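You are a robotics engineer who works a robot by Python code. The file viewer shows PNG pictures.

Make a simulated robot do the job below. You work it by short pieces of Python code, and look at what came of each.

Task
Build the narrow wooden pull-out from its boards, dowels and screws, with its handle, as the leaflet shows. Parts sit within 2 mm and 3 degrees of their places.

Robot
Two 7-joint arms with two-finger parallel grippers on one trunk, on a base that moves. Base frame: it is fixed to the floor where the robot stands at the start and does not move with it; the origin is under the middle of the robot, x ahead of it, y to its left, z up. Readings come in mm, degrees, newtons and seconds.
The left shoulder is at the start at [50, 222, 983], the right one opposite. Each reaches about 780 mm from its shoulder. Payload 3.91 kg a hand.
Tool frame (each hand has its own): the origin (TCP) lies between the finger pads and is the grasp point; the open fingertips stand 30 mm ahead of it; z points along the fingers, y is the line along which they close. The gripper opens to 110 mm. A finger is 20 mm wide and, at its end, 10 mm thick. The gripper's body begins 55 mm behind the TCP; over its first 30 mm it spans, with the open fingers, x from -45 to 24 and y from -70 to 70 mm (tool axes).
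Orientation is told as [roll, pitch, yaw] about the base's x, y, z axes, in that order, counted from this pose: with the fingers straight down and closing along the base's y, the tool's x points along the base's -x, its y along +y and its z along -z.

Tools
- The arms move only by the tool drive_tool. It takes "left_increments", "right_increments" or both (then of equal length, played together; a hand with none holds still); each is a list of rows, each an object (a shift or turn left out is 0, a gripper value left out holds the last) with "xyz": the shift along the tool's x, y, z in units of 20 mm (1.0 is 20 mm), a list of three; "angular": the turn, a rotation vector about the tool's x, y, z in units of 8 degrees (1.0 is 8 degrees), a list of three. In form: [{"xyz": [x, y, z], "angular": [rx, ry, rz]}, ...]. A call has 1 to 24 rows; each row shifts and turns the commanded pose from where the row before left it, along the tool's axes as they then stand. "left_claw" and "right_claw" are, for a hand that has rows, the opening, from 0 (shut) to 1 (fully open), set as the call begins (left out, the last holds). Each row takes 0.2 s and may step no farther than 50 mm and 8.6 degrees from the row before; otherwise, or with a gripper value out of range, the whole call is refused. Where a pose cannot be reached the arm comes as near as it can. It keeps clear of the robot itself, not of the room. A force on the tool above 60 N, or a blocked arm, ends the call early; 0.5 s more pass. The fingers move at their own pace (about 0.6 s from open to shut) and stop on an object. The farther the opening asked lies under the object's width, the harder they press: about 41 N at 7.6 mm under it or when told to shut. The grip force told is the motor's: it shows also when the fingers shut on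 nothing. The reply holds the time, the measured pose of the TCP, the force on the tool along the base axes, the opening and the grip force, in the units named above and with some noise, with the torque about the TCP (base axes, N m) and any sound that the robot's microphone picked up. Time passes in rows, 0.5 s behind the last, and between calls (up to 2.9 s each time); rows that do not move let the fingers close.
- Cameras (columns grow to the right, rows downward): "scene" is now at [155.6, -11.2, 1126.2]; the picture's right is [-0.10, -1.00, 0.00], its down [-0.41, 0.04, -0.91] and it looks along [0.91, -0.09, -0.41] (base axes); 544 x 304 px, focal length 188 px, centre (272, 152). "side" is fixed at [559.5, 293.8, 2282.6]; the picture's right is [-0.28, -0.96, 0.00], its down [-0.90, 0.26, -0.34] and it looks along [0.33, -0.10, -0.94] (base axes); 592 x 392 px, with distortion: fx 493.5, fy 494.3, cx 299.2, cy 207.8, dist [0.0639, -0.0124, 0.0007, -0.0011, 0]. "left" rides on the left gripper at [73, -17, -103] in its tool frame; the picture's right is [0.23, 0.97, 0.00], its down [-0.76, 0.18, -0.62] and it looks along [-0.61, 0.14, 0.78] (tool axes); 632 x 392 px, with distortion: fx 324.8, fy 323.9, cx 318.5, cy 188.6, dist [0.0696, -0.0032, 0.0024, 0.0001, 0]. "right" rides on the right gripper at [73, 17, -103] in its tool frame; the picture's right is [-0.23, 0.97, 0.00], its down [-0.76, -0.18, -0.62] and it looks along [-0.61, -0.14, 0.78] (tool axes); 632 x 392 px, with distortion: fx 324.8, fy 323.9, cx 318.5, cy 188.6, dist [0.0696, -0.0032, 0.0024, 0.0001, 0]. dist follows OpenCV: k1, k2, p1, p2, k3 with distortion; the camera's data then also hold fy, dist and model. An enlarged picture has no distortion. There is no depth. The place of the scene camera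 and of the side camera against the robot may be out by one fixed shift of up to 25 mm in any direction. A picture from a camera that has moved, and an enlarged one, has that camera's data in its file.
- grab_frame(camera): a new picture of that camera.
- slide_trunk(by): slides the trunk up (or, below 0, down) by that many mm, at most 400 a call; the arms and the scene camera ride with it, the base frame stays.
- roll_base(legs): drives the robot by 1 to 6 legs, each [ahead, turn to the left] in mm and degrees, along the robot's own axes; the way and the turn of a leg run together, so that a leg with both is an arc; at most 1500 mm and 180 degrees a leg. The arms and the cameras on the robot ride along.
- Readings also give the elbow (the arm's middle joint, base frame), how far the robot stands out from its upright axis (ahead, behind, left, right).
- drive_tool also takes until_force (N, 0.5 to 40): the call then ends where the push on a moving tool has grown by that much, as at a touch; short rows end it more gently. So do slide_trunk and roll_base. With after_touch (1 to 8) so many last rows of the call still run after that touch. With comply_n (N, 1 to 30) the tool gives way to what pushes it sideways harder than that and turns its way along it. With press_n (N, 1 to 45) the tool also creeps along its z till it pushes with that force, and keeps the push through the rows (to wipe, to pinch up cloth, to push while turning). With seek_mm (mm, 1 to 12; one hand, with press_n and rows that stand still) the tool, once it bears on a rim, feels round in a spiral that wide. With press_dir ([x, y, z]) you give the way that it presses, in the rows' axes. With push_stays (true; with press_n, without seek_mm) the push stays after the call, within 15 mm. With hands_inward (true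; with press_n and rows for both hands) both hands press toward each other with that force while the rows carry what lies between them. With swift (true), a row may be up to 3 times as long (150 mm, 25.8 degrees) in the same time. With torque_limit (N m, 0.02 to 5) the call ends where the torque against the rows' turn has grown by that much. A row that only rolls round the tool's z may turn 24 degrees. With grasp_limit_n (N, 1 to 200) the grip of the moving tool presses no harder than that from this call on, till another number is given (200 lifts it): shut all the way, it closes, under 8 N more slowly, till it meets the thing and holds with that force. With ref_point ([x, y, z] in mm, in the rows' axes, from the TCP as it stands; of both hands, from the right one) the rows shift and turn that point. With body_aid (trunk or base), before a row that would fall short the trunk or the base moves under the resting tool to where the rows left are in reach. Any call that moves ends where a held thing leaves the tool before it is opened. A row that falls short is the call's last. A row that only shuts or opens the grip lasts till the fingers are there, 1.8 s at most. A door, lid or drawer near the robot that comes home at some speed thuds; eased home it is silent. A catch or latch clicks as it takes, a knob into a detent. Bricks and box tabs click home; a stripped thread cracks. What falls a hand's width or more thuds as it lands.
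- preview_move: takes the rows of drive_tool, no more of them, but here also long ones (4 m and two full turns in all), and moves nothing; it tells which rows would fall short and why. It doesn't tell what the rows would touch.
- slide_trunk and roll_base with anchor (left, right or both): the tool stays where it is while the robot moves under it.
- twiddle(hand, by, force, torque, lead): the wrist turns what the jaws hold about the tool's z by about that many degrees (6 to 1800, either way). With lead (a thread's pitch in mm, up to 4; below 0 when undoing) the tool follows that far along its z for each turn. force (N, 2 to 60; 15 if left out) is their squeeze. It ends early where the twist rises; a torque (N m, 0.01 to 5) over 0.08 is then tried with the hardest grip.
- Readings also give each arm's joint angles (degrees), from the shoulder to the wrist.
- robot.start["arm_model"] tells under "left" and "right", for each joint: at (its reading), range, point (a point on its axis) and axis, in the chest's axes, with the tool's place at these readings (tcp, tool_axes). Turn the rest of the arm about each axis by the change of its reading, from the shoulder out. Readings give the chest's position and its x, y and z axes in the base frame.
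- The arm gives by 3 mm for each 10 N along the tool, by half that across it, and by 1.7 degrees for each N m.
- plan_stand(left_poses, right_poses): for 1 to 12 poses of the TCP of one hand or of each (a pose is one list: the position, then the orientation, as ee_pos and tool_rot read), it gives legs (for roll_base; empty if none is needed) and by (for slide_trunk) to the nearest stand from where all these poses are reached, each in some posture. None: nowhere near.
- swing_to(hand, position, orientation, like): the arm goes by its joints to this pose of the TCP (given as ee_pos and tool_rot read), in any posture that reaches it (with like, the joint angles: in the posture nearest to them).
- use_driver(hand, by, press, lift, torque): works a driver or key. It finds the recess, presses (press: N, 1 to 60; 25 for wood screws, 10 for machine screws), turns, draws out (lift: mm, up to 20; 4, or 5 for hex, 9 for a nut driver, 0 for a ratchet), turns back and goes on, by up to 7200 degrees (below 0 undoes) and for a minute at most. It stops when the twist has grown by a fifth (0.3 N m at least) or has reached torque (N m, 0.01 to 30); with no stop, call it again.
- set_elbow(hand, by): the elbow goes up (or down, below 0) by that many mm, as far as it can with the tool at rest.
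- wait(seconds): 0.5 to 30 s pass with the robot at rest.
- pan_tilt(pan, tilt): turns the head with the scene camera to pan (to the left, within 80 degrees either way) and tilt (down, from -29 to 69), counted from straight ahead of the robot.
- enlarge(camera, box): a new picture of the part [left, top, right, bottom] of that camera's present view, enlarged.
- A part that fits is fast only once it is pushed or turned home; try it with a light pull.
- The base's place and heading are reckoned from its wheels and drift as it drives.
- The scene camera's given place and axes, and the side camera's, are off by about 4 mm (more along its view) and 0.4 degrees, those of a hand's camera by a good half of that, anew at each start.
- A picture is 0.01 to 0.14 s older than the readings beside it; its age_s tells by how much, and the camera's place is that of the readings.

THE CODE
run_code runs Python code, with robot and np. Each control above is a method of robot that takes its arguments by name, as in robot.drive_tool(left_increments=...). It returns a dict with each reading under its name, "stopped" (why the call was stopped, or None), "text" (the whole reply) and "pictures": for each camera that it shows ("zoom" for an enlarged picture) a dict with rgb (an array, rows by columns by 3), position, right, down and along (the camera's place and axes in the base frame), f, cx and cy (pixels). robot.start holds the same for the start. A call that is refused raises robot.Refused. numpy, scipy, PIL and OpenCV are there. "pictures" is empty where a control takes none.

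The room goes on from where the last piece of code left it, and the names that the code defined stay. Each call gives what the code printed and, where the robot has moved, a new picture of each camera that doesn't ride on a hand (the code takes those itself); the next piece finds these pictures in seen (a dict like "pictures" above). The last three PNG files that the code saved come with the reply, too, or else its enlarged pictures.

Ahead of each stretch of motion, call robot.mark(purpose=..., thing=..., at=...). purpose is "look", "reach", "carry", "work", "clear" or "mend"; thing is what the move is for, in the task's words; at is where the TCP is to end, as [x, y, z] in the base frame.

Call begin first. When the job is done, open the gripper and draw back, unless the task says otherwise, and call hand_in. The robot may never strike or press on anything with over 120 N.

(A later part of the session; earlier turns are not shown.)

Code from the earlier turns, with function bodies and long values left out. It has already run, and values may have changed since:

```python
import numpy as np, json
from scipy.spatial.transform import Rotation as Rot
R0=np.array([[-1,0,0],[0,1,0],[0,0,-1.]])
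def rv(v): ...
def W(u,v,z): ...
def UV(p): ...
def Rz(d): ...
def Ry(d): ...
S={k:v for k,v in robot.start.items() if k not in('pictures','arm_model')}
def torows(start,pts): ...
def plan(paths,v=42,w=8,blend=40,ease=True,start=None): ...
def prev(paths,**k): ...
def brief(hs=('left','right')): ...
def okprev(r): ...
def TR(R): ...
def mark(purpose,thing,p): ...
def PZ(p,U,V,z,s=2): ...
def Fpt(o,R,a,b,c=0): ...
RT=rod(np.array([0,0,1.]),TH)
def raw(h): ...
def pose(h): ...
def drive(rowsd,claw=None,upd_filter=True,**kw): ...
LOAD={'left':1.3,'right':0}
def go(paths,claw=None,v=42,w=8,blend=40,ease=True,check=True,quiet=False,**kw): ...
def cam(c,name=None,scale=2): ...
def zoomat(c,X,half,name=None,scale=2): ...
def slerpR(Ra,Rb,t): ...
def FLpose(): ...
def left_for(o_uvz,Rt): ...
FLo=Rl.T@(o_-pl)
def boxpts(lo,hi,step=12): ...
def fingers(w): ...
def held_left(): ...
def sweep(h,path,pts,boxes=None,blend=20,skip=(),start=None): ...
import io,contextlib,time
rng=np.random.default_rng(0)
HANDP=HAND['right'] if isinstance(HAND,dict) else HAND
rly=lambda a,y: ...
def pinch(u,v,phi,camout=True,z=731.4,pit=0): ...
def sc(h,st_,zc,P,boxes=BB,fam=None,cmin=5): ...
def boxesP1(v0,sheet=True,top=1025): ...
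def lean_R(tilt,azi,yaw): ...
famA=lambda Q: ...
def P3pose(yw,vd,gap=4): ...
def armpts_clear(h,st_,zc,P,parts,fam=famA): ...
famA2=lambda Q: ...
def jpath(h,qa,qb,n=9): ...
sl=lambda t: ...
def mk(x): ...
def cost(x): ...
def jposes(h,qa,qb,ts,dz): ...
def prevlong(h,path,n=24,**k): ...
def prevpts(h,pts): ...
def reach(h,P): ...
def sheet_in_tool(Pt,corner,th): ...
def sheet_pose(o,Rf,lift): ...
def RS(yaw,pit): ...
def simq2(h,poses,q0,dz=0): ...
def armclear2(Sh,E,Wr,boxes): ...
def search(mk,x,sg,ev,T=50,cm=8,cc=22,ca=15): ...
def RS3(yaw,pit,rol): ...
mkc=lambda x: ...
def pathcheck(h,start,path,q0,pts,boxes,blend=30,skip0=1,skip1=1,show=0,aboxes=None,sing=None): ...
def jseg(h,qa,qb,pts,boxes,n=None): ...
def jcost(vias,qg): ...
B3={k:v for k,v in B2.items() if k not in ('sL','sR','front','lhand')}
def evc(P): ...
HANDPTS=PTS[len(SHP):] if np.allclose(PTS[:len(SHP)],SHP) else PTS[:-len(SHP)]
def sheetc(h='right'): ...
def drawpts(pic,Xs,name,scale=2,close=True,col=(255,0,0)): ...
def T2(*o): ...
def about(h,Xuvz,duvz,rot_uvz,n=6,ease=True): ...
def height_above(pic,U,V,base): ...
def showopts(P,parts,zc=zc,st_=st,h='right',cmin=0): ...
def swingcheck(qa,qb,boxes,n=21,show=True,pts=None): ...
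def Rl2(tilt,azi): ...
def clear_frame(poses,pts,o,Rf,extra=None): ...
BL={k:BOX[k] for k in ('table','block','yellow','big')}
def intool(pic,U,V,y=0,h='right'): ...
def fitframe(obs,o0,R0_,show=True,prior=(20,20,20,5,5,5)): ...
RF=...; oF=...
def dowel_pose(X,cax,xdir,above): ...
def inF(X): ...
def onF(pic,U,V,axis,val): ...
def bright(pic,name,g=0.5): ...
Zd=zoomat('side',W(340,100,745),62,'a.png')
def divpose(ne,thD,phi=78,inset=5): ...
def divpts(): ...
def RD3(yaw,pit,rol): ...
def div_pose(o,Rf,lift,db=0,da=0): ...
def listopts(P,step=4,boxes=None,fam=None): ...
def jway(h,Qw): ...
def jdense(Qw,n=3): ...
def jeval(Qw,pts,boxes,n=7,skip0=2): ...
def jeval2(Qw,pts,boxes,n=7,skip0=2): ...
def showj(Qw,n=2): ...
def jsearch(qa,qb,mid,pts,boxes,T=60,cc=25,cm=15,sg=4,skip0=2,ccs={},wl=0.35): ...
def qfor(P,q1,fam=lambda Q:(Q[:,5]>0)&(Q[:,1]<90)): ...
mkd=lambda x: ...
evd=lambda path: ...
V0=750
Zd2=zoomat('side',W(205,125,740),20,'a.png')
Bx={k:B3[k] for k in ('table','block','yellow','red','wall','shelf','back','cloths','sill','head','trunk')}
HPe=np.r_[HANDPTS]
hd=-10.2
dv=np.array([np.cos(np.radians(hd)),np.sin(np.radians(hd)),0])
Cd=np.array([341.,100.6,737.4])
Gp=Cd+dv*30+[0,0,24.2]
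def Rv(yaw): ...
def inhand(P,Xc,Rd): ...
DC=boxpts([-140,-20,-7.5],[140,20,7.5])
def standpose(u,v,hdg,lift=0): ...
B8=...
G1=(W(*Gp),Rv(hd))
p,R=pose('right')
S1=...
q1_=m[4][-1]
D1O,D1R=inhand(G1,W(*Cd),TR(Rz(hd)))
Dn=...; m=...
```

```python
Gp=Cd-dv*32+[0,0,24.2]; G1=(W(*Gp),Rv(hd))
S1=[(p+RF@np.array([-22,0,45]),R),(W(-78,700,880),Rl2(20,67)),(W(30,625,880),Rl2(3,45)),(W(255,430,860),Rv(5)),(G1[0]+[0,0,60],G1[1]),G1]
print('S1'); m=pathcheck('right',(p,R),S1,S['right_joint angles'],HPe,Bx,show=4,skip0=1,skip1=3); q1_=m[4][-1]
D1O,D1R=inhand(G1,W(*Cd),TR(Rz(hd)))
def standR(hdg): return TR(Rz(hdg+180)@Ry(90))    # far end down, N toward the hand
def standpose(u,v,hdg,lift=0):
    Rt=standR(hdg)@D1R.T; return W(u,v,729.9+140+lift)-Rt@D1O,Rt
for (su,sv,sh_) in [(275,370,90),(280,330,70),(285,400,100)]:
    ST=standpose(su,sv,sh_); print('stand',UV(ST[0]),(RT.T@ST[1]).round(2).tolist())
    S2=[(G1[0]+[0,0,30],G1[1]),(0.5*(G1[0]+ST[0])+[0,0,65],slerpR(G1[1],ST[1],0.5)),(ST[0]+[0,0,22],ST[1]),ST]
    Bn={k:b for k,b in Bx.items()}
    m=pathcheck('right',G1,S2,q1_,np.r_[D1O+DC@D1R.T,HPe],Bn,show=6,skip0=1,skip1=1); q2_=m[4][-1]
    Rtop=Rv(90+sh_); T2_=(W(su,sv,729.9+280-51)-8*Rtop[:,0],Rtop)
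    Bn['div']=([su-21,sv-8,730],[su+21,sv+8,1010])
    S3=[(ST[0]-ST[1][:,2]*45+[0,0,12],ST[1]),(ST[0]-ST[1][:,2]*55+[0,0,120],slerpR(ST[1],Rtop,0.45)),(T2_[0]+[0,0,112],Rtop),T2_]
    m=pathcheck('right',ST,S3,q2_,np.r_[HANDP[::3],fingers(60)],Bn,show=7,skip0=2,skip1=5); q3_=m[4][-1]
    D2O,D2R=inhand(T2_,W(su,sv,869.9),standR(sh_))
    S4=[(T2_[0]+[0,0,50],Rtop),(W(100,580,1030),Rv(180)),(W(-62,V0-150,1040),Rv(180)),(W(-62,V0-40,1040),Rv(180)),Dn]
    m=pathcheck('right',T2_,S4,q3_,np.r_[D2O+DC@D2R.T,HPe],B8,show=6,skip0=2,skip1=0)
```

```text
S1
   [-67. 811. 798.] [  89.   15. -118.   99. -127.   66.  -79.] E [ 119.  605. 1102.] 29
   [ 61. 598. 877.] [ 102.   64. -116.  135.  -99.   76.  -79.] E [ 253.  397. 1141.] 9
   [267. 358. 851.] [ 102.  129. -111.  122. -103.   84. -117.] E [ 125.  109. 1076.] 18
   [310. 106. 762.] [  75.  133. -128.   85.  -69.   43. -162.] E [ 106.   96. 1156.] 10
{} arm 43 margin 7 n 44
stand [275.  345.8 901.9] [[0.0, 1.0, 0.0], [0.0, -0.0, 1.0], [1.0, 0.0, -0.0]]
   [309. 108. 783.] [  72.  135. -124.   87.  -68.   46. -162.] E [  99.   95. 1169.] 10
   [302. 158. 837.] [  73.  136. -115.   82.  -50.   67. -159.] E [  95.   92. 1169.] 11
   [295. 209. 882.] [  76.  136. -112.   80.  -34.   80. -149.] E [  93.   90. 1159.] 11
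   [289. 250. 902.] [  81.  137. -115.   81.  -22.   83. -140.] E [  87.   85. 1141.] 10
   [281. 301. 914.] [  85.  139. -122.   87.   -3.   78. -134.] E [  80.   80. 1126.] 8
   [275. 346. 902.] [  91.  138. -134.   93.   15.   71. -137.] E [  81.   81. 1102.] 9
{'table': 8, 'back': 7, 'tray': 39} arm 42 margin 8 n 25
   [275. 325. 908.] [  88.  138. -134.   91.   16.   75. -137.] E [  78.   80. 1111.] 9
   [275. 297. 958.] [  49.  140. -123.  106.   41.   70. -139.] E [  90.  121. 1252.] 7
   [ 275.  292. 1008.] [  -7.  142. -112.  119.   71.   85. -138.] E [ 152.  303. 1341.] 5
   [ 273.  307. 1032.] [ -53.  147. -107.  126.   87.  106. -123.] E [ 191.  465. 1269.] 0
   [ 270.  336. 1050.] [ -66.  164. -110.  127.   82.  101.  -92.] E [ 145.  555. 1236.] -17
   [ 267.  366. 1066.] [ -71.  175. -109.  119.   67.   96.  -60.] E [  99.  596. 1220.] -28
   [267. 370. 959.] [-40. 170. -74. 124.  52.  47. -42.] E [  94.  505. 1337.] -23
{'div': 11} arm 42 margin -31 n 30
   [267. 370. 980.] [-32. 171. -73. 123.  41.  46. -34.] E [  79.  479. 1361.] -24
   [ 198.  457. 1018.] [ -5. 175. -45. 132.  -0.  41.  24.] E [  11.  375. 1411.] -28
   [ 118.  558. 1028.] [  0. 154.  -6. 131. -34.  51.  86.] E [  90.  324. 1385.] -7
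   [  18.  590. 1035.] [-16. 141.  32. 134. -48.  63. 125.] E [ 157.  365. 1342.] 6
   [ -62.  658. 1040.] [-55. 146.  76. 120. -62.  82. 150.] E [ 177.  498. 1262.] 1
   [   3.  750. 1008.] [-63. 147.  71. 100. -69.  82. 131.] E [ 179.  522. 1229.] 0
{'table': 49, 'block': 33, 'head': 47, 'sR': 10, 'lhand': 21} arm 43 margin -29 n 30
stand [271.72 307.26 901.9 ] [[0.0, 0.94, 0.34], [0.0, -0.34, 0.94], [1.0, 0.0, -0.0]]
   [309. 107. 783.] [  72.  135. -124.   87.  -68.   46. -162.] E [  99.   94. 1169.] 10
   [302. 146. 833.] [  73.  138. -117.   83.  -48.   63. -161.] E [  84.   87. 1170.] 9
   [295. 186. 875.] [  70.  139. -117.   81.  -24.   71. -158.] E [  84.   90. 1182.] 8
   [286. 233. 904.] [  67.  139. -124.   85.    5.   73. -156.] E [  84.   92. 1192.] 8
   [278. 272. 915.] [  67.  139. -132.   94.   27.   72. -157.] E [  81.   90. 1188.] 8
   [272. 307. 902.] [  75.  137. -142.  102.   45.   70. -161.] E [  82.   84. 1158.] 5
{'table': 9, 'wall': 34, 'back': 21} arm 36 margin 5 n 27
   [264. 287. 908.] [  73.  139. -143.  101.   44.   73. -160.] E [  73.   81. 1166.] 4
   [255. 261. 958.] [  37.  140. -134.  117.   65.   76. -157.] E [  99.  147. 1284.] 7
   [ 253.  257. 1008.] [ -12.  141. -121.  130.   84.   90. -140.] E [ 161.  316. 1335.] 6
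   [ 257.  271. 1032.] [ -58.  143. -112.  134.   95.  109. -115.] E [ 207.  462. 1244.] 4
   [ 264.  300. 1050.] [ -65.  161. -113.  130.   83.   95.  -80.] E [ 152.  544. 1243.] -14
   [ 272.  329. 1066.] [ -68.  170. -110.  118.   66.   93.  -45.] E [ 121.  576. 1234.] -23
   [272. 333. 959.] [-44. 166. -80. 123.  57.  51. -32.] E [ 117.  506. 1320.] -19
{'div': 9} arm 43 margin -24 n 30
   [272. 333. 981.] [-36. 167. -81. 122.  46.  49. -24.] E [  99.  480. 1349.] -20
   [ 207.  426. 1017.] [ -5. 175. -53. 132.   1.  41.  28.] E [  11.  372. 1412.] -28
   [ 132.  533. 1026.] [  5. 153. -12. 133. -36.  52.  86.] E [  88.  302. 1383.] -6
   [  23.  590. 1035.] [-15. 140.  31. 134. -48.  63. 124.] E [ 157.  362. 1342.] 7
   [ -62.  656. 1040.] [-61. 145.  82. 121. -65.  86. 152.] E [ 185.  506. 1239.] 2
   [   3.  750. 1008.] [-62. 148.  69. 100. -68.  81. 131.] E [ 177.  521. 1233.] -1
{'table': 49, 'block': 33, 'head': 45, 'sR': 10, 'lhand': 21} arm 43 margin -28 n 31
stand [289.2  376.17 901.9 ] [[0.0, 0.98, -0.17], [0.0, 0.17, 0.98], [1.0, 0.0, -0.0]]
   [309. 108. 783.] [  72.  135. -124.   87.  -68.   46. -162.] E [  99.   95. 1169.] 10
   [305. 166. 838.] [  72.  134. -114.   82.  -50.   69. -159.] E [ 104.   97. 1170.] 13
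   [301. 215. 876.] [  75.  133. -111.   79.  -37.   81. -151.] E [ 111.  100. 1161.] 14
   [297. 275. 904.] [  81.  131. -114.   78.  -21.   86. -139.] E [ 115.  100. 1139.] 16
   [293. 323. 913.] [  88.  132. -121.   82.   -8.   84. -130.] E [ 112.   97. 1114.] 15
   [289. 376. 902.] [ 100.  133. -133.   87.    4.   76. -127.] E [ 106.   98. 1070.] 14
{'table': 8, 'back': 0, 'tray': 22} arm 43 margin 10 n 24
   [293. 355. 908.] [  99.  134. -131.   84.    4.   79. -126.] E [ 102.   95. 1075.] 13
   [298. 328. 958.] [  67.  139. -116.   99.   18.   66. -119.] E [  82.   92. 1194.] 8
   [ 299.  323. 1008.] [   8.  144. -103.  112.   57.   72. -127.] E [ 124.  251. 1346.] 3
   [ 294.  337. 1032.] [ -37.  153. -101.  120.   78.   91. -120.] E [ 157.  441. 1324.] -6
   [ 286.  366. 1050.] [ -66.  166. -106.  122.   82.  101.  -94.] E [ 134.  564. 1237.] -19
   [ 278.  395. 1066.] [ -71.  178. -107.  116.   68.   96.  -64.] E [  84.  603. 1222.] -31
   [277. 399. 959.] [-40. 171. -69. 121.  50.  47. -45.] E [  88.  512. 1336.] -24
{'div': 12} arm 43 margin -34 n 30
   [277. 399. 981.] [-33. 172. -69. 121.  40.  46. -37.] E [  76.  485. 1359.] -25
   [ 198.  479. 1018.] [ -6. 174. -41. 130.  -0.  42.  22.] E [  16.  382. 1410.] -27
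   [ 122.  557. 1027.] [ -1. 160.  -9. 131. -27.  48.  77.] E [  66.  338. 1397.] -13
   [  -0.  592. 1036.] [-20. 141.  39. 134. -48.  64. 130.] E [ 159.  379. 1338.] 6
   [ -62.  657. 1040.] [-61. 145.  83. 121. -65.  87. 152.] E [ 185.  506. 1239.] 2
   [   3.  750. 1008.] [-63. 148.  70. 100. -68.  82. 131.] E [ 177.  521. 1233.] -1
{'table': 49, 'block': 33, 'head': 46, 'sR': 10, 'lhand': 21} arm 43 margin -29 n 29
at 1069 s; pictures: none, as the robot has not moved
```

```python
def chain(su,sv,sh_,show=0,f3=0.45,back3=55,up3=120):
    ST=standpose(su,sv,sh_)
    S2=[(G1[0]+[0,0,32],G1[1]),(0.5*(G1[0]+ST[0])+[0,0,90],slerpR(G1[1],ST[1],0.5)),(ST[0]+[0,0,45],ST[1]),ST]
    Bn={k:b for k,b in Bx.items()}
    m2=pathcheck('right',G1,S2,q1_,np.r_[D1O+DC[::2]@D1R.T,HPe],{k:b for k,b in Bn.items() if k!='table'},show=show,skip0=1,skip1=1,aboxes={k:b for k,b in Bn.items() if k not in('head','trunk')})
    Rtop=Rv(90+sh_); T2_=(W(su,sv,729.9+280-51)-8*Rtop[:,0],Rtop)
    Bn['div']=([su-18,sv-12,730],[su+18,sv+12,1010])
    S3=[(ST[0]-ST[1][:,2]*45+[0,0,12],ST[1]),(ST[0]-ST[1][:,2]*back3+[0,0,up3],slerpR(ST[1],Rtop,f3)),(T2_[0]+[0,0,105],Rtop),T2_]
    m3=pathcheck('right',ST,S3,m2[4][-1],np.r_[HANDP[::3],fingers(60)],Bn,show=show,skip0=2,skip1=5,aboxes={k:b for k,b in Bn.items() if k not in('head','trunk')})
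    D2O,D2R=inhand(T2_,W(su,sv,869.9),standR(sh_))
    S4=[(T2_[0]+[0,0,45],Rtop),(W(100,595,1025),Rv(180)),(W(-66,V0-150,1040),Rv(180)),(W(-66,V0-40,1040),Rv(180)),Dn]
    m4=pathcheck('right',T2_,S4,m3[4][-1],np.r_[D2O+DC[::2]@D2R.T,HPe],B8,show=show,skip0=2,skip1=0,aboxes={k:b for k,b in B8.items() if k not in('head','trunk')})
    return [(round(m[0]),round(m[1]),round(m[2]),m[3]) for m in (m2,m3,m4)],m3[4][-1].round()
for spot in [(330,590,70),(330,590,90),(330,590,110),(380,590,90),(290,560,90),(290,500,90),(290,500,110),(200,560,100),(200,560,120),(150,570,130),(450,170,30),(400,230,50),(390,260,70)]:
    print(spot,chain(*spot))
```

```text
(330, 590, 70) ([(0, 15, 53, 28), (3, 7, 64, 30), (11, 14, 132, 28)], array([ 107.,   80., -103.,   92.,   93.,  -93.,  -80.]))
(330, 590, 90) ([(1, 7, 58, 27), (-11, 7, 89, 30), (-3, 14, 147, 28)], array([-26., 136., -11.,  92., -40.,  55.,  62.]))
(330, 590, 110) ([(11, 4, 58, 26), (7, 9, 73, 30), (-3, 14, 147, 28)], array([-25., 135., -11.,  93., -41.,  56.,  42.]))
(380, 590, 90) ([(2, 5, 58, 27), (-2, 7, 89, 30), (-3, 14, 144, 30)], array([-32., 135., -10.,  79., -35.,  59.,  52.]))
(290, 560, 90) ([(4, 13, 58, 26), (-12, 7, 59, 30), (-3, 14, 147, 26)], array([-15., 135., -16., 106., -48.,  53.,  69.]))
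(290, 500, 90) ([(10, 16, 56, 26), (-19, 7, 43, 30), (-3, 14, 147, 27)], array([ -3., 136., -31., 113., -48.,  49.,  64.]))
(290, 500, 110) ([(9, 10, 58, 24), (6, 9, 76, 30), (-3, 14, 147, 27)], array([  2., 132., -31., 113., -54.,  54.,  48.]))
(200, 560, 100) ([(4, 20, 57, 26), (-22, 8, 55, 30), (-3, 14, 147, 22)], array([-10., 138., -12., 124., -54.,  49.,  78.]))
(200, 560, 120) ([(11, 11, 58, 25), (6, 10, 84, 30), (-3, 14, 146, 24)], array([ -9., 136., -12., 124., -56.,  50.,  59.]))
(150, 570, 130) ([(11, 19, 58, 26), (7, 10, 93, 30), (-3, 14, 144, 25)], array([-12., 138.,  -4., 130., -58.,  49.,  61.]))
(450, 170, 30) ([(6, 0, -44, 33), (5, 7, 17, 30), (-36, 13, 70, 42)], array([-58., 124., -95.,  64.,  64.,  78.,  11.]))
(400, 230, 50) ([(8, 0, -22, 31), (2, 8, 9, 30), (-33, 14, 122, 39)], array([-57., 140., -90.,  87.,  63.,  71., -14.]))
(390, 260, 70) ([(8, 0, -6, 28), (-1, 7, -8, 30), (-14, 14, 134, 37)], array([-51., 145., -87.,  93.,  57.,  65., -30.]))
at 1069 s; pictures: none, as the robot has not moved
```

```python
def mkG(lean,off=-32):
    Rg_=Rz(hd)@lean_R(lean,0,0); low=30*np.cos(np.radians(lean))+8*np.sin(np.radians(lean))
    tipc=Cd+dv*off; tcp=tipc-Rg_[:,2]*22; tcp[2]=729.9+1.5+low; return W(*tcp),TR(Rg_)
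def rotpath(Ra,Rb,axis_hint,fs):
    "orientations from Ra to Rb, turning the way that axis_hint (base) indicates"
    w=Rot.from_matrix(Rb@Ra.T).as_rotvec(); a=np.linalg.norm(w)
    if w@axis_hint<0: w=-w/a*(2*np.pi-a)
    return [Rot.from_rotvec(w*f).as_matrix()@Ra for f in fs]
def chain2(lean,su,sv,sh_,topyaw,finyaw,show=0,ret=False):
    G=mkG(lean); p,R=pose('right')
    S1=[(p+RF@np.array([-22,0,45]),R),(W(-78,700,880),Rl2(20,67)),(W(30,625,880),Rl2(3,45)),(W(265,430,860),Rl2(5,5)),(G[0]-G[1][:,2]*25+[0,0,45],G[1]),G]
    ab={k:b for k,b in Bx.items() if k not in('head','trunk')}
    m1=pathcheck('right',(p,R),S1,S['right_joint angles'],HPe,Bx,show=show,skip0=1,skip1=3,aboxes=ab)
    O,Rr=inhand(G,W(*Cd),TR(Rz(hd))); Rt=standR(sh_)@Rr.T; ST=(W(su,sv,869.9)-Rt@O,Rt)
    Rs=rotpath(G[1],Rt,G[1][:,2],[1/3,2/3])
    S2=[(G[0]+[0,0,32],G[1]),(G[0]*0.66+ST[0]*0.34+[0,0,70],Rs[0]),(G[0]*0.33+ST[0]*0.67+[0,0,75],Rs[1]),(ST[0]+[0,0,42],ST[1]),ST]
    m2=pathcheck('right',G,S2,m1[4][-1],np.r_[O+DC[::2]@Rr.T,HPe],{k:b for k,b in Bx.items() if k!='table'},show=show,skip0=1,skip1=1,aboxes=ab)
    Rtop=Rv(topyaw); T2_=(W(su,sv,729.9+280-(51 if finyaw else 8))-(8 if finyaw else 0)*Rtop[:,0],Rtop)
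    Bn=dict(Bx); Bn['div']=([su-16,sv-16,730],[su+16,sv+16,1010]); hb=TR(Rz(sh_))[:,0]
    S3=[(ST[0]-hb*35+[0,0,25],ST[1]),(ST[0]-hb*45+[0,0,125],slerpR(ST[1],Rtop,0.5)),(np.r_[T2_[0][:2],1062],Rtop),T2_]
    m3=pathcheck('right',ST,S3,m2[4][-1],np.r_[HANDP[::3],fingers(60)],Bn,show=show,skip0=2,skip1=5,aboxes=ab)
    O2,R2_=inhand(T2_,W(su,sv,869.9),standR(sh_)); Rf=Rv(finyaw); zf=T2_[0][2]
    Dn=(W(17.35-(8 if finyaw else 0)-6,V0,zf+15+34),Rf)
    S4=[(T2_[0]+[0,0,45],Rtop)]+([(W(300,450,zf+60),slerpR(Rtop,Rf,0.3))] if sv<400 else [])+[(W(100,595,zf+66),slerpR(Rtop,Rf,0.7)),(W(-66,V0-150,zf+81),Rf),(W(-66,V0-40,zf+81),Rf),Dn]
    m4=pathcheck('right',T2_,S4,m3[4][-1],np.r_[O2+DC[::2]@R2_.T,HPe],B8,show=show,skip0=2,skip1=0,aboxes=ab)
    if ret: return G,ST,T2_,S1,S2,S3,S4
    return [(round(m[0]),round(m[1]),round(m[2]),m[3]) for m in (m1,m2,m3,m4)],m3[4][-1].round().tolist(),m4[4][-1].round().tolist()
for lean in (25,40):
  for c_ in [(440,140,0,-90,180),(440,140,0,-90,0),(290,480,45,-45,0),(290,480,45,-225,180),(330,590,50,-40,0),(330,590,50,-220,180),(330,590,90,0,0),(330,590,90,180,180),(200,560,100,10,0),(200,560,100,190,180)]:
    print(lean,c_,chain2(lean,*c_))
```

```text
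25 (440, 140, 0, -90, 180) ([(4, 56, 40, 45), (9, 16, 41, 37), (7, 6, 65, 27), (-68, 14, 76, 45)], [-39.0, 119.0, -101.0, 59.0, -129.0, -74.0, 42.0], [-28.0, 209.0, -7.0, 100.0, -145.0, -57.0, 237.0])
25 (440, 140, 0, -90, 0) ([(4, 56, 40, 45), (9, 16, 41, 37), (7, 6, 66, 25), (-40, 16, 76, 45)], [-38.0, 122.0, -105.0, 58.0, -129.0, -79.0, 43.0], [-26.0, 182.0, 15.0, 97.0, -185.0, -58.0, 87.0])
25 (290, 480, 45, -45, 0) ([(4, 56, 40, 45), (-1, 22, 71, 31), (-6, 11, 36, 25), (-4, 18, 170, 28)], [63.0, 105.0, -54.0, 112.0, -80.0, 96.0, -56.0], [103.0, 35.0, -85.0, 97.0, -77.0, 101.0, -47.0])
25 (290, 480, 45, -225, 180) ([(4, 56, 40, 45), (-1, 22, 71, 31), (-12, 11, 86, 27), (-4, 14, 180, 28)], [27.0, 115.0, -39.0, 114.0, 107.0, -73.0, -58.0], [-61.0, 148.0, 68.0, 100.0, 113.0, -81.0, -49.0])
25 (330, 590, 50, -40, 0) ([(4, 56, 40, 45), (1, 16, 71, 31), (6, 11, 94, 25), (8, 17, 186, 29)], [112.0, 79.0, -102.0, 89.0, -86.0, 100.0, -61.0], [117.0, 34.0, -103.0, 97.0, -67.0, 90.0, -50.0])
25 (330, 590, 50, -220, 180) ([(4, 56, 40, 45), (1, 16, 71, 31), (3, 10, 111, 27), (9, 14, 192, 28)], [135.0, 76.0, -139.0, 91.0, -80.0, 86.0, 119.0], [125.0, 29.0, -121.0, 100.0, -61.0, 75.0, 128.0])
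25 (330, 590, 90, 0, 0) ([(4, 56, 40, 45), (9, 3, 72, 26), (-20, 6, 141, 25), (-37, 17, 186, 29)], [-37.0, 167.0, -39.0, 89.0, -164.0, -56.0, 21.0], [-26.0, 181.0, 17.0, 97.0, -188.0, -58.0, 89.0])
25 (330, 590, 90, 180, 180) ([(4, 56, 40, 45), (9, 3, 72, 26), (-32, 6, 186, 27), (-71, 14, 194, 28)], [-49.0, 175.0, -48.0, 92.0, -141.0, -55.0, 185.0], [-28.0, 213.0, -10.0, 100.0, -140.0, -59.0, 233.0])
25 (200, 560, 100, 10, 0) ([(4, 56, 40, 45), (4, 18, 72, 25), (-30, 7, 148, 25), (-39, 18, 241, 23)], [-17.0, 174.0, -29.0, 120.0, -175.0, -41.0, 26.0], [-25.0, 185.0, 13.0, 97.0, -182.0, -58.0, 84.0])
25 (200, 560, 100, 190, 180) ([(4, 56, 40, 45), (4, 18, 72, 25), (-40, 8, 143, 27), (-69, 14, 204, 22)], [-28.0, 180.0, -32.0, 124.0, -155.0, -35.0, 189.0], [-28.0, 208.0, -5.0, 100.0, -147.0, -57.0, 238.0])
40 (440, 140, 0, -90, 180) ([(-13, 56, 18, 45), (-10, 12, 20, 37), (-6, 6, 51, 26), (-71, 14, 76, 45)], [-35.0, 119.0, -101.0, 59.0, -133.0, -72.0, 44.0], [-28.0, 213.0, -10.0, 100.0, -140.0, -60.0, 233.0])
40 (440, 140, 0, -90, 0) ([(-13, 56, 18, 45), (-10, 12, 20, 37), (-6, 6, 51, 24), (-44, 16, 76, 45)], [-33.0, 123.0, -105.0, 58.0, -133.0, -77.0, 45.0], [-25.0, 184.0, 14.0, 97.0, -183.0, -58.0, 85.0])
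40 (290, 480, 45, -45, 0) ([(-13, 56, 18, 45), (-10, 21, 19, 31), (-25, 11, 51, 24), (-39, 18, 226, 28)], [-21.0, 167.0, -49.0, 112.0, -170.0, -45.0, 58.0], [-25.0, 186.0, 12.0, 97.0, -180.0, -58.0, 83.0])
40 (290, 480, 45, -225, 180) ([(-13, 56, 18, 45), (-10, 21, 19, 31), (-7, 11, 51, 26), (6, 14, 169, 28)], [52.0, 106.0, -54.0, 114.0, -81.0, 85.0, 125.0], [97.0, 35.0, -84.0, 100.0, -83.0, 99.0, 135.0])
40 (330, 590, 50, -40, 0) ([(-13, 56, 18, 45), (-10, 16, 20, 31), (-3, 12, 124, 24), (5, 17, 186, 29)], [80.0, 79.0, -64.0, 89.0, -92.0, 106.0, -61.0], [117.0, 34.0, -102.0, 97.0, -68.0, 91.0, -50.0])
40 (330, 590, 50, -220, 180) ([(-13, 56, 18, 45), (-10, 16, 20, 31), (6, 10, 129, 26), (11, 14, 192, 28)], [109.0, 80.0, -107.0, 91.0, -87.0, 92.0, 120.0], [110.0, 34.0, -100.0, 100.0, -74.0, 88.0, 133.0])
40 (330, 590, 90, 0, 0) ([(-13, 56, 18, 45), (-10, 2, 20, 27), (-19, 6, 151, 24), (-38, 17, 186, 29)], [-35.0, 165.0, -37.0, 89.0, -168.0, -55.0, 24.0], [-25.0, 183.0, 14.0, 97.0, -184.0, -58.0, 86.0])
40 (330, 590, 90, 180, 180) ([(-13, 56, 18, 45), (-10, 2, 20, 27), (-32, 6, 186, 26), (-72, 14, 194, 28)], [-49.0, 175.0, -47.0, 92.0, -141.0, -55.0, 186.0], [-28.0, 212.0, -9.0, 100.0, -142.0, -59.0, 234.0])
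40 (200, 560, 100, 10, 0) ([(-13, 56, 18, 45), (-10, 17, 20, 26), (-30, 7, 169, 24), (-39, 18, 241, 23)], [-18.0, 176.0, -30.0, 120.0, -172.0, -42.0, 23.0], [-25.0, 186.0, 12.0, 97.0, -180.0, -58.0, 83.0])
40 (200, 560, 100, 190, 180) ([(-13, 56, 18, 45), (-10, 17, 20, 26), (-41, 8, 169, 26), (-71, 14, 204, 22)], [-29.0, 182.0, -34.0, 124.0, -150.0, -36.0, 185.0], [-28.0, 212.0, -9.0, 100.0, -142.0, -59.0, 234.0])
at 1069 s; pictures: none, as the robot has not moved
```

```python
ab={k:b for k,b in Bx.items() if k not in('head','trunk')}
def buildchain(x):
    lean,su,sv,sh_=x[:4]; G=mkG(lean)
    O,Rr=inhand(G,W(*Cd),TR(Rz(hd))); Rt=standR(sh_)@Rr.T; ST=(W(su,sv,869.9)-Rt@O,Rt)
    Rs=rotpath(G[1],Rt,G[1][:,2],[1/3,2/3])
    S2=[(G[0]+[0,0,32],G[1]),(G[0]*0.66+ST[0]*0.34+RT@x[4:7]+[0,0,70],rv(RT@x[7:10])@Rs[0]),(G[0]*0.33+ST[0]*0.67+RT@x[10:13]+[0,0,75],rv(RT@x[13:16])@Rs[1]),(ST[0]+[0,0,42],ST[1]),ST]
    Rtop=Rv(sh_+90); T2_=(W(su,sv,729.9+280-51)-8*Rtop[:,0],Rtop); hb=TR(Rz(sh_))[:,0]
    S3=[(ST[0]-hb*42+[0,0,20],ST[1]),(ST[0]-hb*55+[0,0,130]+RT@x[16:19],rv(RT@x[19:22])@slerpR(ST[1],Rtop,0.45)),(np.r_[T2_[0][:2],1066],Rtop),T2_]
    Rf=Rv(180); zf=T2_[0][2]; Dn=(W(17.35-8-6,V0,zf+15+34),Rf)
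    S4=[(T2_[0]+[0,0,45],Rtop),(W(100,598,zf+66),slerpR(Rtop,Rf,0.7)),(W(-72,V0-152,zf+83),Rf),(W(-72,V0-40,zf+83),Rf),Dn]
    return G,ST,T2_,(O,Rr),S2,S3,S4
_c1={}
def evchain(x,show=0,dq=0):
    G,ST,T2_,(O,Rr),S2,S3,S4=buildchain(x); su,sv,sh_=x[1:4]
    key=round(x[0])
    if key not in _c1:
        p,R=pose('right'); S1=[(p+RF@np.array([-22,0,45]),R),(W(-78,700,880),Rl2(20,67)),(W(30,625,880),Rl2(3,45)),(W(265,430,860),Rl2(5,5)),(G[0]-G[1][:,2]*25+[0,0,45],G[1]),G]
        _c1[key]=pathcheck('right',(p,R),S1,S['right_joint angles'],HPe[::6],{'wall':Bx['wall']},aboxes=ab)
    m1=_c1[key]
    m2=pathcheck('right',G,S2,m1[4][-1]+dq,np.r_[O+DC[::3]@Rr.T,HPe[::2]],{k:Bx[k] for k in ('back','block','red','tray','cloths')},show=show,skip0=1,skip1=1,aboxes={k:ab[k] for k in ('wall','red')})
    m3=pathcheck('right',ST,S3,m2[4][-1],np.r_[HANDP[::8],fingers(60)[::2]],{'div':([su-14,sv-14,730],[su+14,sv+14,1010]),'red':Bx['red']},show=show,skip0=3,skip1=6,aboxes={k:ab[k] for k in ('wall','red')})
    m4=pathcheck('right',T2_,S4,m3[4][-1],HPe[::8],{'head':Bx['head']},show=show,skip0=2,skip1=0,aboxes={'red':ab['red']})
    return m1,m2,m3,m4
def costchain(x):
    if not(0<=x[0]<=28): return 1e9,None
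    ms=evchain(x); c=0
    for m,cc in zip(ms,(0,22,18,20)): c+=max(0,12-m[0])+0.5*max(0,cc-m[1])+0.3*max(0,30-m[2])+0.1*m[3]
    c+=0.3*max(0,18-min(np.abs(m[4][:,5]).min() for m in ms[1:]))
    return c,[(round(m[0]),round(m[1]),round(m[2]),m[3],round(np.abs(m[4][:,5]).min())) for m in ms]
def searchchain(x,T):
    sg=np.array([6,15,12,8]+[25,25,20,10,10,10]*2+[15,15,15,8,8,8],float); x=np.array(x,float); best=costchain(x); t0=time.time(); k=0
    while time.time()-t0<T:
        y=x+rng.normal(size=len(x))*sg*(rng.random(len(x))<0.22)*rng.choice([0.5,1,2]); y[0]=round(y[0]/4)*4; c=costchain(y); k+=1
        if c[0]<best[0]: x,best=y,c
    print(k,x.round().tolist(),best); return x
XA=searchchain([20,330,590,50]+[0]*18,200)
_=evchain(XA,show=7)
```

```text
1094 [12.0, 399.0, 651.0, 77.0, -13.0, -19.0, -13.0, 0.0, 4.0, -29.0, 31.0, 15.0, 21.0, -9.0, 22.0, 4.0, -36.0, 55.0, 45.0, -9.0, -21.0, -3.0] (np.float64(26.953309713307167), [(6, 62, 41, 45, 15), (10, 23, 82, 35, 18), (16, 35, 133, 30, 7), (11, 68, 212, 32, 81)])
   [305. 108. 784.] [  55.  132. -127.   97.  -65.   18. -156.] E [ 117.  120. 1217.] 15
   [313. 180. 829.] [  52.  136. -114.  101.  -49.   31. -140.] E [ 107.  122. 1235.] 11
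   [319. 241. 858.] [  51.  137. -107.  104.  -37.   34. -123.] E [ 106.  125. 1242.] 10
   [351. 347. 903.] [  48.  127.  -91.   96.  -25.   50. -107.] E [ 149.  150. 1228.] 20
   [391. 461. 950.] [ 47. 109. -74.  75. -19.  70. -94.] E [ 210.  201. 1176.] 38
   [394. 550. 952.] [ 55. 106. -82.  86.  -1.  42. -98.] E [ 214.  202. 1157.] 41
   [393. 627. 906.] [  88.   95. -122.   91.   60.   25. -156.] E [ 234.  238. 1108.] 16
{'back': 23, 'tray': 24, 'cloths': 33} arm 82 margin 10 n 35
   [389. 608. 916.] [  88.  100. -120.   94.   54.   24. -151.] E [ 224.  216. 1110.] 21
   [366. 605. 997.] [ 125.  114. -124.  118.   45.  -33. -144.] E [ 192.  180. 1050.] 23
   [ 348.  627. 1074.] [ 132.   92. -118.  120.   48.  -77. -120.] E [ 242.  257. 1116.] 24
   [ 357.  635. 1077.] [ 133.   81. -117.  107.   63.  -86. -111.] E [ 250.  299. 1155.] 29
   [ 373.  643. 1072.] [ 129.   70. -116.   86.   82.  -92. -105.] E [ 250.  345. 1185.] 23
   [ 389.  652. 1065.] [ 122.   59. -115.   58.   99.  -99. -105.] E [ 242.  402. 1198.] 16
   [391. 653. 959.] [ 110.   62. -117.   60.  102.  -87. -103.] E [ 250.  401. 1162.] 28
{'div': 35} arm 133 margin 16 n 30
   [391. 653. 980.] [ 112.   62. -116.   60.  102.  -90. -103.] E [ 249.  401. 1169.] 25
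   [ 298.  635. 1011.] [ 122.   71. -115.   88.  100.  -95.  -85.] E [ 253.  352. 1172.] 20
   [ 192.  615. 1018.] [ 125.   74. -113.  112.  103.  -97.  -67.] E [ 252.  336. 1171.] 18
   [  65.  598. 1028.] [ 128.   64. -109.  130.  112.  -92.  -45.] E [ 245.  373. 1203.] 14
   [ -43.  598. 1039.] [ 129.   44. -103.  133.  120.  -83.  -26.] E [ 205.  452. 1256.] 11
   [ -71.  688. 1042.] [ 123.   29. -104.  113.  118.  -82.  -32.] E [ 161.  519. 1262.] 31
   [   3.  750. 1008.] [ 117.   33. -109.  100.  111.  -82.  -49.] E [ 179.  523. 1229.] 33
{} arm 212 margin 11 n 32
at 1069 s; pictures: none, as the robot has not moved
```

```python
pl,Rl=pose('left'); print('old',FLo); FLR=Rl.T@RF; FLo=Rl.T@(oF-pl); print('new',FLo)
G,ST,T2_,(D1O,D1R),S2,S3,S4=buildchain(XA)
p,R=pose('right')
S1a=[(p+RF@np.array([-22,0,45]),R),(W(-78,700,880),Rl2(20,67)),(W(30,625,880),Rl2(3,45))]
S1b=[(W(265,430,860),Rl2(5,5)),(G[0]-G[1][:,2]*20+[0,0,40],G[1])]
print(prev({'right':S1a+S1b+[G]+S2+S3+S4})['text'][:400])
P1L=left_for([-37,V0,744.9],np.eye(3)); print(UV(P1L[0]))
pathL=[(pl+RT@np.array([-6,0,8]),Rl),(W(-122,792,728),slerpR(Rl,P1L[1],0.32)),(W(-85,776,728),slerpR(Rl,P1L[1],0.78)),(P1L[0]+RT@np.array([-5,0,6]),P1L[1])]
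sweep('left',pathL[1:],np.r_[held_left(),fingers(50)],BL,blend=25,start=pathL[0]); print(prev({'left':pathL})['text'][:100])
```

```text
old [ 23.17 -26.1   -2.07]
new [ 21.47 -25.32  -4.42]
every row is in reach
[-30.65 771.09 719.66]
{'table': (np.float64(4.8), 0.98), 'block': (np.float64(19.1), 0.98), 'big': (np.float64(17.7), 0.83)}
every row is in reach
at 1071 s; pictures: scene, side
```

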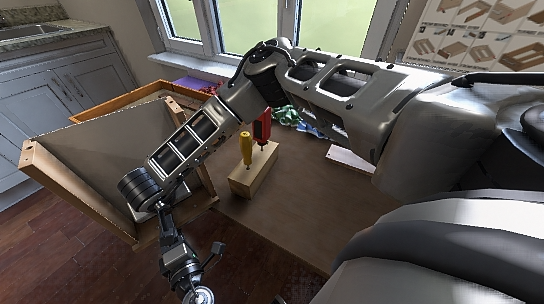

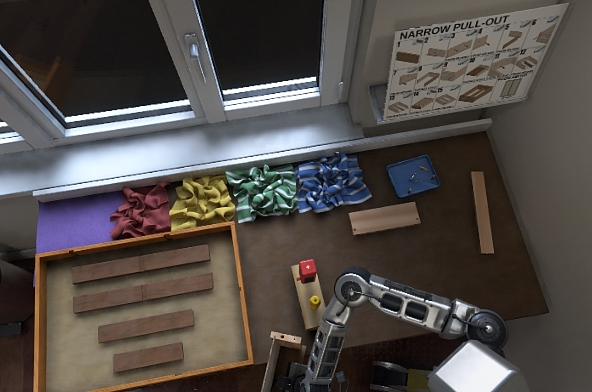

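```python
P1L=left_for([-38,V0,744.9],np.eye(3)); pathL[-1]=(P1L[0]+RT@np.array([-4,0,5.5]),P1L[1])
mark('clear','dowel',S1a[-1][0])
r=drive({'right':[{}]},{'right':17})
r=go({'right':S1a},v=36,w=7,blend=40); assert not r['stopped']
mark('reach','divider',G[0])
rR=plan({'right':S1b},v=42,w=7,blend=60)['right']; rL=plan({'left':pathL},v=26,w=4.8,blend=25)['left']; print(len(rR),len(rL))
n=max(len(rR),len(rL)+3); rR=rR+[{}]*(n-len(rR)); rL=[{}]*(n-len(rL))+rL
pv=robot.preview_move(right_increments=rR,left_increments=rL); print(pv['text'][:200]); assert okprev(pv)
r=drive({'right':rR,'left':rL},{'right':60}); brief()
Hc=cam('right','a.png'); Z1=zoomat('side',W(15,V0,880),58,'b.png')
```

```text
right: uvz [ 31.31 626.02 879.11] z_ax [ 0.03  0.03 -1.  ] x_ax [-0.7  -0.71 -0.05] F [-0.  -1.1  0. ] T [-0.01 -0.    0.02] w 17.4 g 0.1
    q [100.4, 54.4, -113.5, 131.0, -98.1, 75.3, -79.3] elbow [ 243.54  443.26 1147.  ]
17 16
every row is in reach
left: uvz [-36.36 770.85 724.66] z_ax [ 1.   -0.08 -0.01] x_ax [-0.08 -1.   -0.01] F [-0.24  0.48 -9.6 ] T [ 0.2   0.43 -0.01] w 50.4 g 41.0
    q [49.9, 14.3, -108.5, 58.0, -135.9, -43.1, -75.5] elbow [-428.06  736.9   923.8 ]
right: uvz [301.37 107.73 821.84] z_ax [ 0.2  -0.04 -0.98] x_ax [-0.96  0.17 -0.2 ] F [-0.25 -0.62  0.4 ] T [-0.01 -0.02 -0.03] w 59.7 g 0.0
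    q [64.7, 144.6, -119.0, 101.4, -80.8, 34.1, -150.4] elbow [  57.05   83.02 1205.7 ]
at 1080 s; pictures: scene, side, a.png, b.png
```

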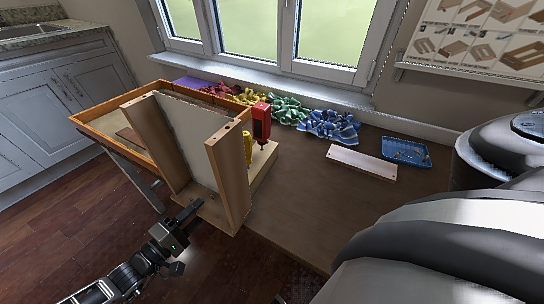

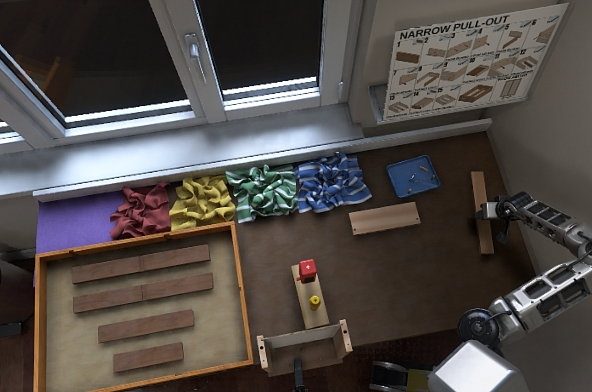

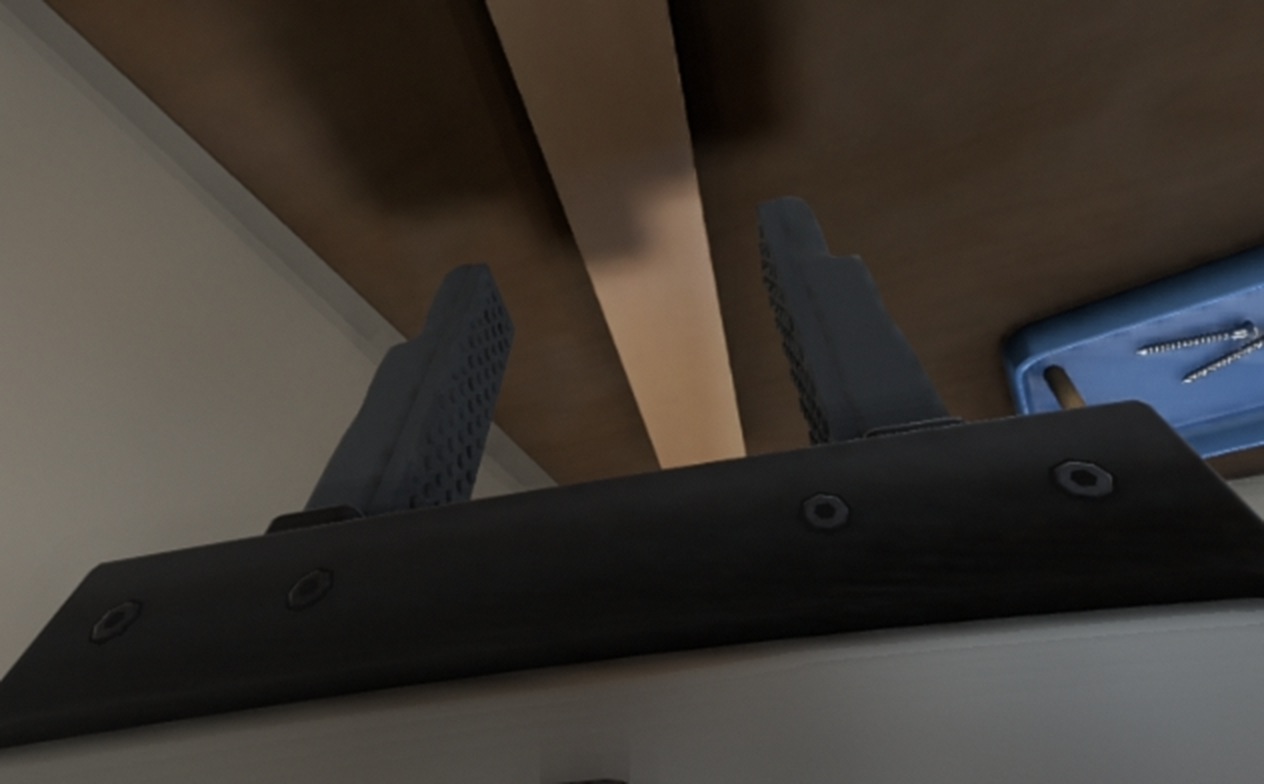

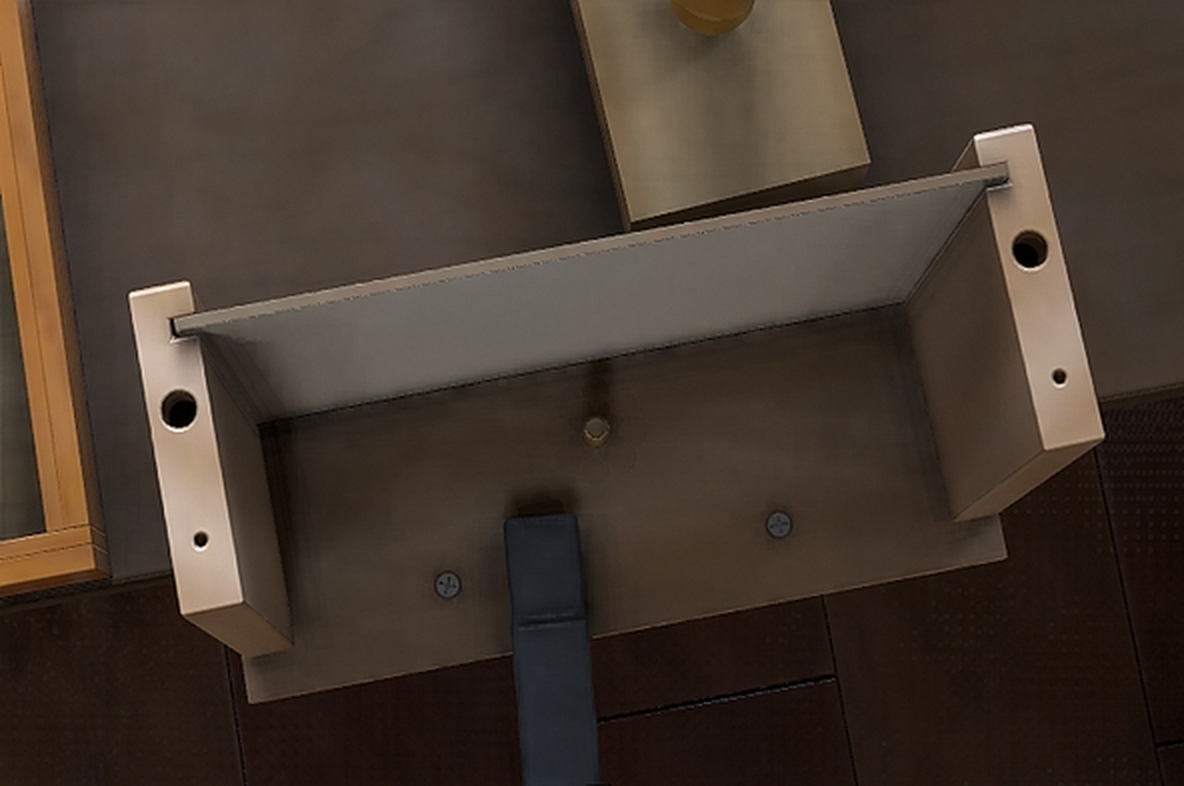

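```python
E_=[PZ(Hc,U,V,744.9) for U,V in [(487,0),(662,468),(667,0),(746,457)]]
nv=np.array([-dv[1],dv[0],0]); print([(round((e-Cd)@dv,1),round((e-Cd)@nv,1)) for e in E_])
o_,R_=FLpose(); print(UV(o_),(RT.T@R_).round(3))
for k,(U,V),X in [('mid',(596,428),(0,54.35,20)),('cL',(251,703),(110,0,0)),('cR',(1007,558),(-110,0,0)),('dL',(179,410),(102.5,57.9,280)),('dR',(1029,249),(-102.5,57.9,280))]:
    M=UV(Fpt(o_,R_,*X)); print(k,PZ(Z1,U,V,M[2]).round(1),'model',M.round(1))
print(UV(G[0]))
```

```text
[(np.float64(-78.7), np.float64(-20.1)), (np.float64(127.3), np.float64(-20.1)), (np.float64(-69.4), np.float64(19.4)), (np.float64(129.0), np.float64(19.0))]
[-42.41 749.51 749.75] [[ 1.   -0.    0.01]
 [ 0.    1.   -0.01]
 [-0.01  0.01  1.  ]]
mid [ 13.4 748.1 769.2] model [ 12.1 749.5 769.2]
cL [-42.6 856.8 750.8] model [-42.7 859.5 750.8]
cR [-40.6 638.1 748.7] model [-42.1 639.5 748.7]
dL [  17.5  849.4 1030.2] model [  17.9  849.5 1030.2]
dR [  19.8  645.2 1028.2] model [  18.4  644.5 1028.2]
[305.   107.08 762.41]
at 1080 s; pictures: none, as the robot has not moved
```

```python
pl,Rl=pose('left'); Gq=(G[0]+RT@(nv*-0.5)+[0,0,0.5],G[1])
rR=plan({'right':[Gq]},v=15,w=4)['right']; n=len(rR)
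rL=torows((pl,Rl),[(pl+RT@np.array([3.7*min(1,k/(n-2)),0,-6.8*k/n]),Rl) for k in range(1,n+1)])
r=drive({'right':rR,'left':rL}); LOAD['left']=0; brief()
Hc=zoomat('right',W(*(Cd-dv*32)),130,'a.png')
print(UV(raw('right')[0]))
```

```text
left: uvz [-32.66 770.85 717.86] z_ax [ 1.   -0.08 -0.01] x_ax [-0.08 -1.   -0.01] F [-2.86 -0.56 -5.2 ] T [-0.16  0.22 -0.19] w 50.4 g 40.7
    q [49.4, 12.2, -109.1, 54.2, -136.3, -45.2, -73.7] elbow [-417.6   731.11  920.9 ]
right: uvz [302.85 105.4  763.51] z_ax [ 0.21 -0.04 -0.98] x_ax [-0.96  0.17 -0.22] F [-0.27 -0.33  0.5 ] T [-0.03  0.02 -0.03] w 59.7 g 0.0
    q [67.5, 135.9, -130.5, 95.8, -82.2, 23.2, -147.0] elbow [  94.3   94.2 1182.9]
[303.05 105.24 763.6 ]
at 1083 s; pictures: scene, side, a.png
```

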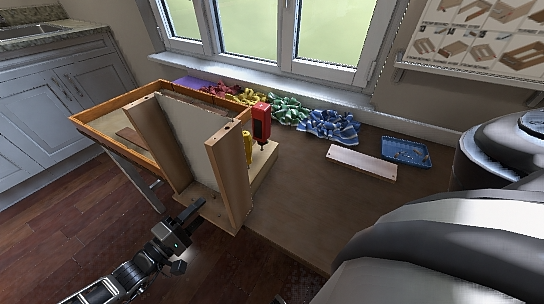

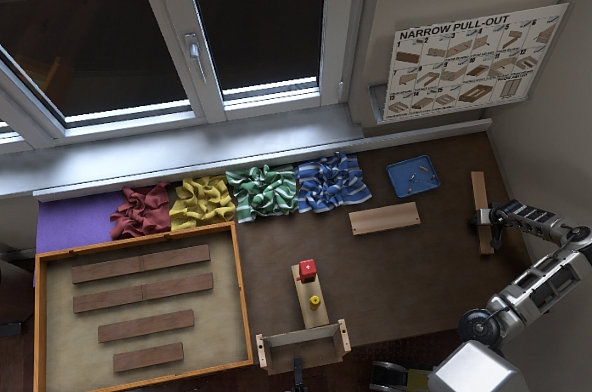

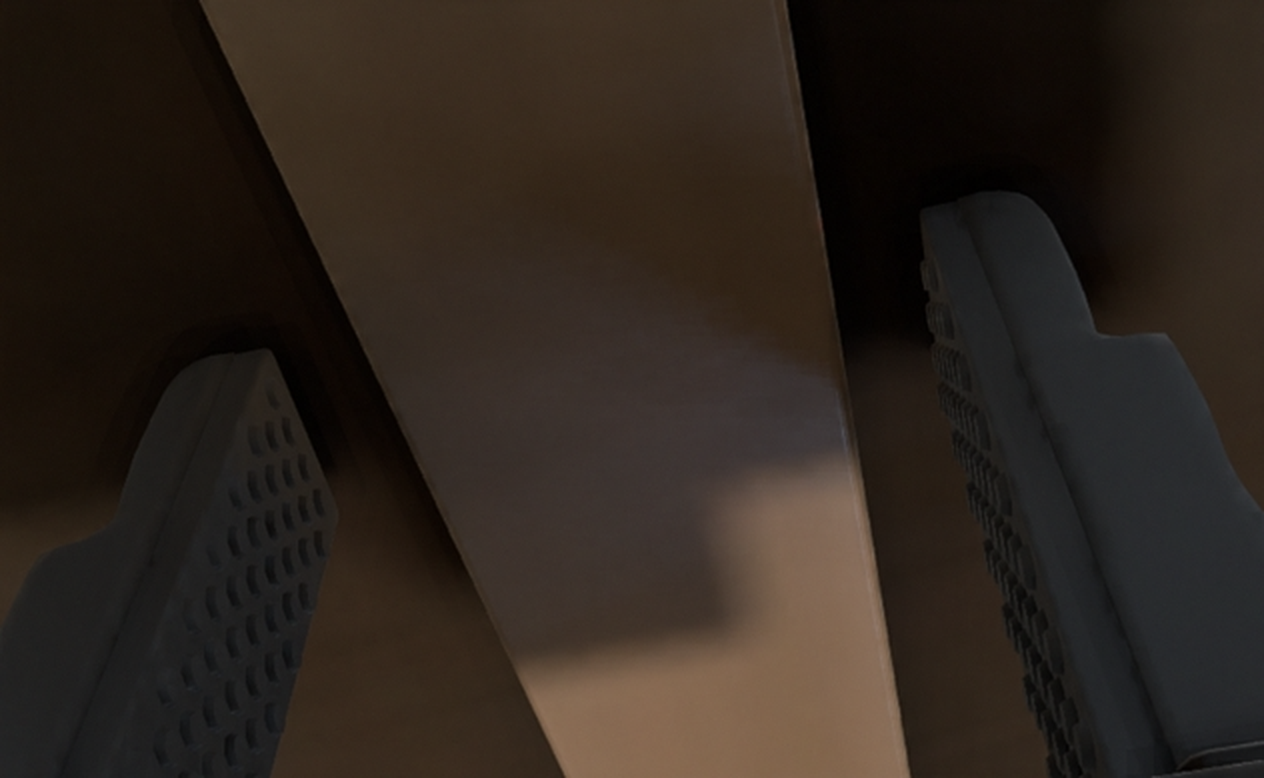

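```python
pl,Rl=pose('left')
r=drive({'right':[{}]*2,'left':torows((pl,Rl),[(pl+[0,0,-1],Rl),(pl+[0,0,-2],Rl)])},{'right':0}); brief()
p,R=pose('right'); G=(p,R)
yv=RT.T@R[:,1]; hdg=np.degrees(np.arctan2(-yv[0],yv[1])); print(hdg)
Cw=W(*Cd); Cw=Cw-R[:,1]*((Cw-p)@R[:,1]-0)*0; D1O,D1R=inhand(G,Cw,TR(Rz(hdg))); print(D1O,D1R.round(3)); D1O[1]=0
x=XA; su,sv,sh_=x[1:4]; Rt=standR(sh_)@D1R.T; ST=(W(su,sv,869.9)-Rt@D1O,Rt)
Rs=rotpath(G[1],Rt,G[1][:,2],[1/3,2/3])
S2=[(G[0]+[0,0,32],G[1]),(G[0]*0.66+ST[0]*0.34+RT@x[4:7]+[0,0,70],rv(RT@x[7:10])@Rs[0]),(G[0]*0.33+ST[0]*0.67+RT@x[10:13]+[0,0,75],rv(RT@x[13:16])@Rs[1]),(ST[0]+[0,0,42],ST[1]),(ST[0]+[0,0,5],ST[1])]
m=pathcheck('right',G,S2,S['right_joint angles'],np.r_[D1O+DC@D1R.T,HPe],Bx,show=10,skip0=2,skip1=2,aboxes=ab)
print(prev({'right':S2})['text'][:200]); print(len(plan({'right':S2},v=40,w=7.5,blend=30)['right']))
```

```text
left: uvz [-32.18 771.04 718.52] z_ax [ 1.   -0.09  0.01] x_ax [-0.09 -1.   -0.  ] F [2.67 0.44 1.9 ] T [-0.17  0.1  -0.05] w 50.4 g 40.4
    q [49.1, 12.2, -108.9, 54.1, -136.2, -45.5, -73.9] elbow [-420.43  731.36  918.6 ]
right: uvz [302.85 105.4  763.51] z_ax [ 0.21 -0.04 -0.98] x_ax [-0.96  0.17 -0.22] F [-0.31  0.07 -0.3 ] T [-0.03 -0.18 -0.03] w 39.7 g 40.7
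    q [67.3, 135.7, -130.5, 95.9, -82.4, 23.1, -146.6] elbow [  97.93   98.54 1184.7 ]
-10.204206600666792
[-31.86   2.06  33.78] [[-0.98 -0.   -0.22]
 [ 0.    1.   -0.  ]
 [ 0.22 -0.   -0.98]]
   [303. 107. 785.] [  64.  138. -126.   98.  -80.   25. -148.] E [  86.   96. 1198.] 9
   [308. 154. 818.] [  58.  138. -117.  101.  -63.   31. -141.] E [  92.  107. 1221.] 9
   [313. 202. 841.] [  56.  138. -111.  103.  -52.   36. -128.] E [  95.  112. 1228.] 9
   [317. 238. 858.] [  54.  138. -107.  105.  -44.   36. -118.] E [  97.  116. 1234.] 9
   [335. 306. 888.] [  53.  133.  -98.  102.  -34.   44. -107.] E [ 120.  129. 1229.] 14
   [362. 381. 920.] [  52.  122.  -87.   90.  -28.   58. -100.] E [ 164.  155. 1205.] 25
   [389. 457. 951.] [ 52. 109. -77.  75. -23.  70. -92.] E [ 206.  195. 1169.] 38
   [394. 512. 955.] [ 56. 107. -80.  80. -14.  57. -90.] E [ 211.  199. 1158.] 40
   [393. 579. 952.] [  66.  105.  -91.   91.    4.   31. -102.] E [ 215.  201. 1140.] 42
   [393. 626. 913.] [  97.   97. -128.   92.   53.   22. -150.] E [ 230.  229. 1102.] 19
{'table': 20, 'back': 23, 'cloths': 32, 'tray': 15} arm 59 margin 8 n 35
every row is in reach
23
at 1086 s; pictures: scene, side
```

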